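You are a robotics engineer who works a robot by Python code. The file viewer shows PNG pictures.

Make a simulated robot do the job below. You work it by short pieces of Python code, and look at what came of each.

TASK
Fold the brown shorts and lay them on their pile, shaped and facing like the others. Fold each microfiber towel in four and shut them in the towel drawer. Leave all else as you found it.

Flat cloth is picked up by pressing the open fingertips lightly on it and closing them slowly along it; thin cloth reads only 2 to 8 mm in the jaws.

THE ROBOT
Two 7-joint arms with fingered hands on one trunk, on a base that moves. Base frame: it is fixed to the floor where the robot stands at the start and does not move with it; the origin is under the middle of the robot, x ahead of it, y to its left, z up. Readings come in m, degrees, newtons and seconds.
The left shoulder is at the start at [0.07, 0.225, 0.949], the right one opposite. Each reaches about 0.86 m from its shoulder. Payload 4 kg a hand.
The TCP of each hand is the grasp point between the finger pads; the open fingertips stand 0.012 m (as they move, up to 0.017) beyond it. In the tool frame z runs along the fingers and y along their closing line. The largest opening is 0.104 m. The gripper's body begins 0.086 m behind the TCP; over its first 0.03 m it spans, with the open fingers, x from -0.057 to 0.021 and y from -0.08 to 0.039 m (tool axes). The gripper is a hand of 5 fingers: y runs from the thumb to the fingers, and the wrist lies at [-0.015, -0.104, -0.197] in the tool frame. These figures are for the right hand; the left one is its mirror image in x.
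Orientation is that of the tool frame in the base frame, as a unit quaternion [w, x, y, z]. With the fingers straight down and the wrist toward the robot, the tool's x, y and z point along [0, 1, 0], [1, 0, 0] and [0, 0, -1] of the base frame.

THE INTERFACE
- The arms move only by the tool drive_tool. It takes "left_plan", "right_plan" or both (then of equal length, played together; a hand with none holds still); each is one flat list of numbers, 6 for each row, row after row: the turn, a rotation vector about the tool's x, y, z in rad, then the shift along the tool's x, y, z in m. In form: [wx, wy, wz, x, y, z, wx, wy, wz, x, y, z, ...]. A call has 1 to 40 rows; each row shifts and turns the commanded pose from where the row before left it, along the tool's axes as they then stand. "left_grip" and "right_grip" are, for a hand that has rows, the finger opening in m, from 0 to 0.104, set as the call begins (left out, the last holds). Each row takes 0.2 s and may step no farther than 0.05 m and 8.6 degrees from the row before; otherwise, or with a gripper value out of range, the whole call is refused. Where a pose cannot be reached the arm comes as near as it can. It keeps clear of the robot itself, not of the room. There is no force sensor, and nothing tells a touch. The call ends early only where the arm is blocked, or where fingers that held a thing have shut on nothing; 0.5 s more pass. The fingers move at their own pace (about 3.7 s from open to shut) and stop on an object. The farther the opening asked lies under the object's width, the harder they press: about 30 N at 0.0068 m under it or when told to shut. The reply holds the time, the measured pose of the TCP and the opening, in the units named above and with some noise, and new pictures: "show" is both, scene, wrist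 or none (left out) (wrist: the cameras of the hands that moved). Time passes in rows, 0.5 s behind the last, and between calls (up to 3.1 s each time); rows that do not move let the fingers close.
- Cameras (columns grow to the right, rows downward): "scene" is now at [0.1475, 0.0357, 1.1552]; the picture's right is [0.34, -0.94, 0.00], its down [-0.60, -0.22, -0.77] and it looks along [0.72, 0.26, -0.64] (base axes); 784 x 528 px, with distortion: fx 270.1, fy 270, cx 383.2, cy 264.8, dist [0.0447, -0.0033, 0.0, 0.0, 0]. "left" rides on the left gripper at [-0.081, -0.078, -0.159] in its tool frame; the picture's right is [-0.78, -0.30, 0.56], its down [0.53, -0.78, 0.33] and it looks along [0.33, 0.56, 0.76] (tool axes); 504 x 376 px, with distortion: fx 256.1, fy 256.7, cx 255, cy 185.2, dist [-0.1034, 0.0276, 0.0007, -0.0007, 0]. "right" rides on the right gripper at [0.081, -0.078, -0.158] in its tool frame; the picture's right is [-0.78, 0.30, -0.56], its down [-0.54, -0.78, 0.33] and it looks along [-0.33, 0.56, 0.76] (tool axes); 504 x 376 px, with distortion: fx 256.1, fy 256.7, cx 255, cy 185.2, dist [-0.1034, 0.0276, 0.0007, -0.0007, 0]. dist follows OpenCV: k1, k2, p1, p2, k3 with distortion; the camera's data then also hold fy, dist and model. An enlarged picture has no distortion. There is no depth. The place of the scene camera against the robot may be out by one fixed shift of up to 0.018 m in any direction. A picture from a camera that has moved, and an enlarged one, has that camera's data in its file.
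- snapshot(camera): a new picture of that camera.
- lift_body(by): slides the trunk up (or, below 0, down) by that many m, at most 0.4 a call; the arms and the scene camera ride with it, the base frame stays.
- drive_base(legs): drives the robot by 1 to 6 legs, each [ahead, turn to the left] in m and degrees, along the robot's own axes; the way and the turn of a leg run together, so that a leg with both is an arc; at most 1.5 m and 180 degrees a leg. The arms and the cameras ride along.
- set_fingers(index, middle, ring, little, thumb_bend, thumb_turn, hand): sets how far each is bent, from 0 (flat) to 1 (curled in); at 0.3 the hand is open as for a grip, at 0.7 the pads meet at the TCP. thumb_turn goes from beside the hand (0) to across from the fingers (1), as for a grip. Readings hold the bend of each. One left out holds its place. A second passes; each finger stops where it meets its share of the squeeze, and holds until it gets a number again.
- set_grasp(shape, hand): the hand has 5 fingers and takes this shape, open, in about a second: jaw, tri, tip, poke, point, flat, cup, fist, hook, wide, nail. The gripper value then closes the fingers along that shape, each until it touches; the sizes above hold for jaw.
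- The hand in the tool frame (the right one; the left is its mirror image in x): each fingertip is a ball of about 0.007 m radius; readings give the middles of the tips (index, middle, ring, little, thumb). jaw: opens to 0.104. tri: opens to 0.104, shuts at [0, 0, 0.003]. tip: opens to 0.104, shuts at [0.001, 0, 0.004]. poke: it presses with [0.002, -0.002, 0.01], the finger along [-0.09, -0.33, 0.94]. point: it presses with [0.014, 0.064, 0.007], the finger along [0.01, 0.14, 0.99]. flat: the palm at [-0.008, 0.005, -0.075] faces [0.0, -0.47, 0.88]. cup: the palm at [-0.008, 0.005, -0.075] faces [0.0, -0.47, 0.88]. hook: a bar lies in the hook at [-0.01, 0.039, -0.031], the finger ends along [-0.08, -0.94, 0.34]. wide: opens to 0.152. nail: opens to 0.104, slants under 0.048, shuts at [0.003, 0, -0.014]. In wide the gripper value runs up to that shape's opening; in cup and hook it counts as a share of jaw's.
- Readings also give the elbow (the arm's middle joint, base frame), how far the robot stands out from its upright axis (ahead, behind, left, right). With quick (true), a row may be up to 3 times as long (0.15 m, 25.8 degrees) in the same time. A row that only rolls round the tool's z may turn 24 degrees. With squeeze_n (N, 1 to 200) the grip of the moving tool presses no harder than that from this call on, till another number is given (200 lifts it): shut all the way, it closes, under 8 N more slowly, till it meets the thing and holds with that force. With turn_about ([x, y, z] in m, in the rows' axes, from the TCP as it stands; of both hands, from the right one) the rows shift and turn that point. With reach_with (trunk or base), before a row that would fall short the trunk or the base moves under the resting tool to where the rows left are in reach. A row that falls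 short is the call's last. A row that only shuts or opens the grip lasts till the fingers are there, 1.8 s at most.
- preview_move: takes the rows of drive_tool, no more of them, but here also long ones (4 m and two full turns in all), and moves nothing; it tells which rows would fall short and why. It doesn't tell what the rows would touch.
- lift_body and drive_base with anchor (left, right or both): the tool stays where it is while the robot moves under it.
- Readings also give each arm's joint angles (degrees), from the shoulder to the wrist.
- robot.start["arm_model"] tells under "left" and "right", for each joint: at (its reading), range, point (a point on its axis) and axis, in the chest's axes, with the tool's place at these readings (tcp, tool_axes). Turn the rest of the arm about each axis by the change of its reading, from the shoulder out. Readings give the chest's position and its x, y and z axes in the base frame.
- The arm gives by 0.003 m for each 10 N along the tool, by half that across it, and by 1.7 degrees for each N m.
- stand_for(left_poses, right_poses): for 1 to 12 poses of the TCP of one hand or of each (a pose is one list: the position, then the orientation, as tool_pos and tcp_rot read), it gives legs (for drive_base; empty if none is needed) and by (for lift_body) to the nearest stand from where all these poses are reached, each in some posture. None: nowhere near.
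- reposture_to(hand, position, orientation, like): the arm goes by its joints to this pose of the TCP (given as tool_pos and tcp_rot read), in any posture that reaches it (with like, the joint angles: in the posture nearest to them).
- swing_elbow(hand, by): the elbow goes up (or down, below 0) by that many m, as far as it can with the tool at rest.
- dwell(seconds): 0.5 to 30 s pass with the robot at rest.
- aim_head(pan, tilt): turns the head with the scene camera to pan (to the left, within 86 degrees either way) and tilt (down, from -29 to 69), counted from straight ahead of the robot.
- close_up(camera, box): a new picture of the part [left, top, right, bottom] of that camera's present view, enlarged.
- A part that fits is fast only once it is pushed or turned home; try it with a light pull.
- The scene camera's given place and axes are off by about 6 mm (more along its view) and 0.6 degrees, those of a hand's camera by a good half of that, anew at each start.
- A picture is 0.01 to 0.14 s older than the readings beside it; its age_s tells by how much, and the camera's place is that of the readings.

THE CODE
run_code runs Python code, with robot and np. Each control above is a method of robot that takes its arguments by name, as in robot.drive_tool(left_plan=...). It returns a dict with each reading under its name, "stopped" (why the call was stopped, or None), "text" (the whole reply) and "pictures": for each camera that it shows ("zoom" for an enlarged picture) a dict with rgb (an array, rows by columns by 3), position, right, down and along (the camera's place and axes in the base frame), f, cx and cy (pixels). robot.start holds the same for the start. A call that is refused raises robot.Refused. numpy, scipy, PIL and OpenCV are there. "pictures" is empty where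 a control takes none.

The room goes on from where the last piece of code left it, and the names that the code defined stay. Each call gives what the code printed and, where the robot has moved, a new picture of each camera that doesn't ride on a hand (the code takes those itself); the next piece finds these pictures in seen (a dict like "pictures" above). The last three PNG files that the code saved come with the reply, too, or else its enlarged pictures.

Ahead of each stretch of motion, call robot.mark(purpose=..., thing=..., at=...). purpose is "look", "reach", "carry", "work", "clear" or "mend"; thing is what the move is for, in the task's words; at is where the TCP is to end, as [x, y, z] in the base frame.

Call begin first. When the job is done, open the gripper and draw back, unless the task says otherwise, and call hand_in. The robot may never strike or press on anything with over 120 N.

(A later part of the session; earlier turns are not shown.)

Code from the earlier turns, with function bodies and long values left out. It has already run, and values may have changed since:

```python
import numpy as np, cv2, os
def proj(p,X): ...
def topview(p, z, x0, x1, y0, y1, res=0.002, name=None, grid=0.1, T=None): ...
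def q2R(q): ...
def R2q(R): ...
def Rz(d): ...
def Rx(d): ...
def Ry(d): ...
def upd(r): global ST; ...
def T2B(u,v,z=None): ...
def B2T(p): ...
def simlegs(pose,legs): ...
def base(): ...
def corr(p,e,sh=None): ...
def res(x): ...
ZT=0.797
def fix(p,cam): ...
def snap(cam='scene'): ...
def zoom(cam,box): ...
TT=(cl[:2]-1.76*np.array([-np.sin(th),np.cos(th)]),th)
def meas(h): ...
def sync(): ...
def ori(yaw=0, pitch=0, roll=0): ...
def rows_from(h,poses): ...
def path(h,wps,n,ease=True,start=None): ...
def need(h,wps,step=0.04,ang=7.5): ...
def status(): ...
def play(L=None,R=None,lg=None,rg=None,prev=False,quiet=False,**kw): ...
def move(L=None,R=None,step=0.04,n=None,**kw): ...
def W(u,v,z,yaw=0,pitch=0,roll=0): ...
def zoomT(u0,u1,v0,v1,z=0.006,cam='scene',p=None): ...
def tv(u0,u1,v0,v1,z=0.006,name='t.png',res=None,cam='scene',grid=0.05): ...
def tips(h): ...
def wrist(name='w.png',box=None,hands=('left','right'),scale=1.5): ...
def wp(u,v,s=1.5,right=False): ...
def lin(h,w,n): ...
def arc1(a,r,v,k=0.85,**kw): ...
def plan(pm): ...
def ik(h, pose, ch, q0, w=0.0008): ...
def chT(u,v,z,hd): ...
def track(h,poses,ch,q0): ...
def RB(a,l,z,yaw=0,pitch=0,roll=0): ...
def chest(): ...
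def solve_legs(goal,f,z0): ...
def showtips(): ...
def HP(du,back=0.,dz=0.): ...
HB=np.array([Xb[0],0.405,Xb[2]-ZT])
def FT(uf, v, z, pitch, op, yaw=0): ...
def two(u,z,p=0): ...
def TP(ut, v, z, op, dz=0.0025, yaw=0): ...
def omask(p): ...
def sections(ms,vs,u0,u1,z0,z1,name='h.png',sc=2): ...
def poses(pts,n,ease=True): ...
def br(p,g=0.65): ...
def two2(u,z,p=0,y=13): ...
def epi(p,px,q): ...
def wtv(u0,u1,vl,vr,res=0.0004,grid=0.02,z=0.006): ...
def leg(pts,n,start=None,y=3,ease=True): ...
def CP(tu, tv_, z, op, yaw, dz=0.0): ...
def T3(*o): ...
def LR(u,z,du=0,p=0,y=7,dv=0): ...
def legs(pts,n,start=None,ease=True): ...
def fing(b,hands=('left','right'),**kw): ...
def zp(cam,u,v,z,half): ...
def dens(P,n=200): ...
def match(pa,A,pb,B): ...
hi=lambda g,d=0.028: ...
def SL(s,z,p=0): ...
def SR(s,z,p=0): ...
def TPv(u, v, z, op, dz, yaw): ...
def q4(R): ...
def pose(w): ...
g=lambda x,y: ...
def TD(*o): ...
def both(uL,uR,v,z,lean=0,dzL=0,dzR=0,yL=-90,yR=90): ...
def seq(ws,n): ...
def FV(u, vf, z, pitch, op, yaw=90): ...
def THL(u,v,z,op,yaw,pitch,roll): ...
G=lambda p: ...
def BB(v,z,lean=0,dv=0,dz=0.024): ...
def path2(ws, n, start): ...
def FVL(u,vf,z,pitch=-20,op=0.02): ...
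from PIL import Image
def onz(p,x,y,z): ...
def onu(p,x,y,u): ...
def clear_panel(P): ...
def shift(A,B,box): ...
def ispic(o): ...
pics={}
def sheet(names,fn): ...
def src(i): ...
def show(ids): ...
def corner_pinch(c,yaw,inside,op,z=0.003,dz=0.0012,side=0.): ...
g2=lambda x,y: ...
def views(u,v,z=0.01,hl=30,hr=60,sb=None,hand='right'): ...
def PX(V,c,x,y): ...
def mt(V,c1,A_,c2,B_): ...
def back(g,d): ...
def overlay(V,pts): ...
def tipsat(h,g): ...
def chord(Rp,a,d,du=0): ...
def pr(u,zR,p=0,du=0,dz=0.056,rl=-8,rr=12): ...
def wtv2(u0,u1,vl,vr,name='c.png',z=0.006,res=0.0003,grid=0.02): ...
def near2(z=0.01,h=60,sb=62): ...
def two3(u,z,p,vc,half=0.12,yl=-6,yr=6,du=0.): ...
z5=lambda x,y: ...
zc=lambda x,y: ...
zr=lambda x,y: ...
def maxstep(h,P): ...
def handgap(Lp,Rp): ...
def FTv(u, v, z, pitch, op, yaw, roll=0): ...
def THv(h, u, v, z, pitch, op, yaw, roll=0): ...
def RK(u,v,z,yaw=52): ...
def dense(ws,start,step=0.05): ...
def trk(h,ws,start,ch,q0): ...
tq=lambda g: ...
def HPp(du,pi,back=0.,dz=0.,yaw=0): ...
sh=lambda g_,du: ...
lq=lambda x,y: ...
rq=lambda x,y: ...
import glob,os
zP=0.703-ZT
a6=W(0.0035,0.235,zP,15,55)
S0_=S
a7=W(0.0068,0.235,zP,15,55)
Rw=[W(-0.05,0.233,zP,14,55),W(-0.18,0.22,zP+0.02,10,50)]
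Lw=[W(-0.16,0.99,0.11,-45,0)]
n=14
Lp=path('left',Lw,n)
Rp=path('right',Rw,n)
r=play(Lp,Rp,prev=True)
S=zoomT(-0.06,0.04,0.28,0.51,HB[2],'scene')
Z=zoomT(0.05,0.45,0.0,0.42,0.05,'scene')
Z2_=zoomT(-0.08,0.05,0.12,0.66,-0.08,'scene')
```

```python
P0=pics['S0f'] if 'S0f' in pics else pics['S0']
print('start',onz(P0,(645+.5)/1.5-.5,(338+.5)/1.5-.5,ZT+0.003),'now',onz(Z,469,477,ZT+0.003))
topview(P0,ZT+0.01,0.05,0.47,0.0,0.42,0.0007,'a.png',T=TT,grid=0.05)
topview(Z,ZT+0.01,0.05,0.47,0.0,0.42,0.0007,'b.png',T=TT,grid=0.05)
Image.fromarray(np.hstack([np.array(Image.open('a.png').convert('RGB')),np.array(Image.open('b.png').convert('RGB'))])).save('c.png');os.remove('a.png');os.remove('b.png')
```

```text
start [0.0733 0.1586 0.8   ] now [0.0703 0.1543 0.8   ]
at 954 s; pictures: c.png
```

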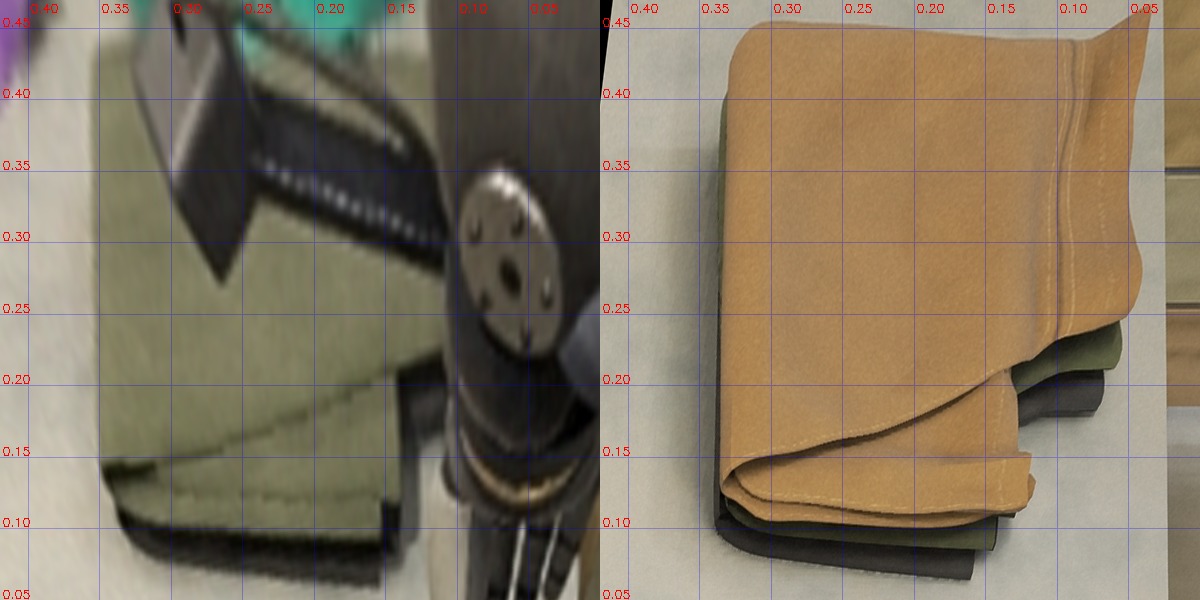

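Request:
hand_in()

```text
Handed in.
```

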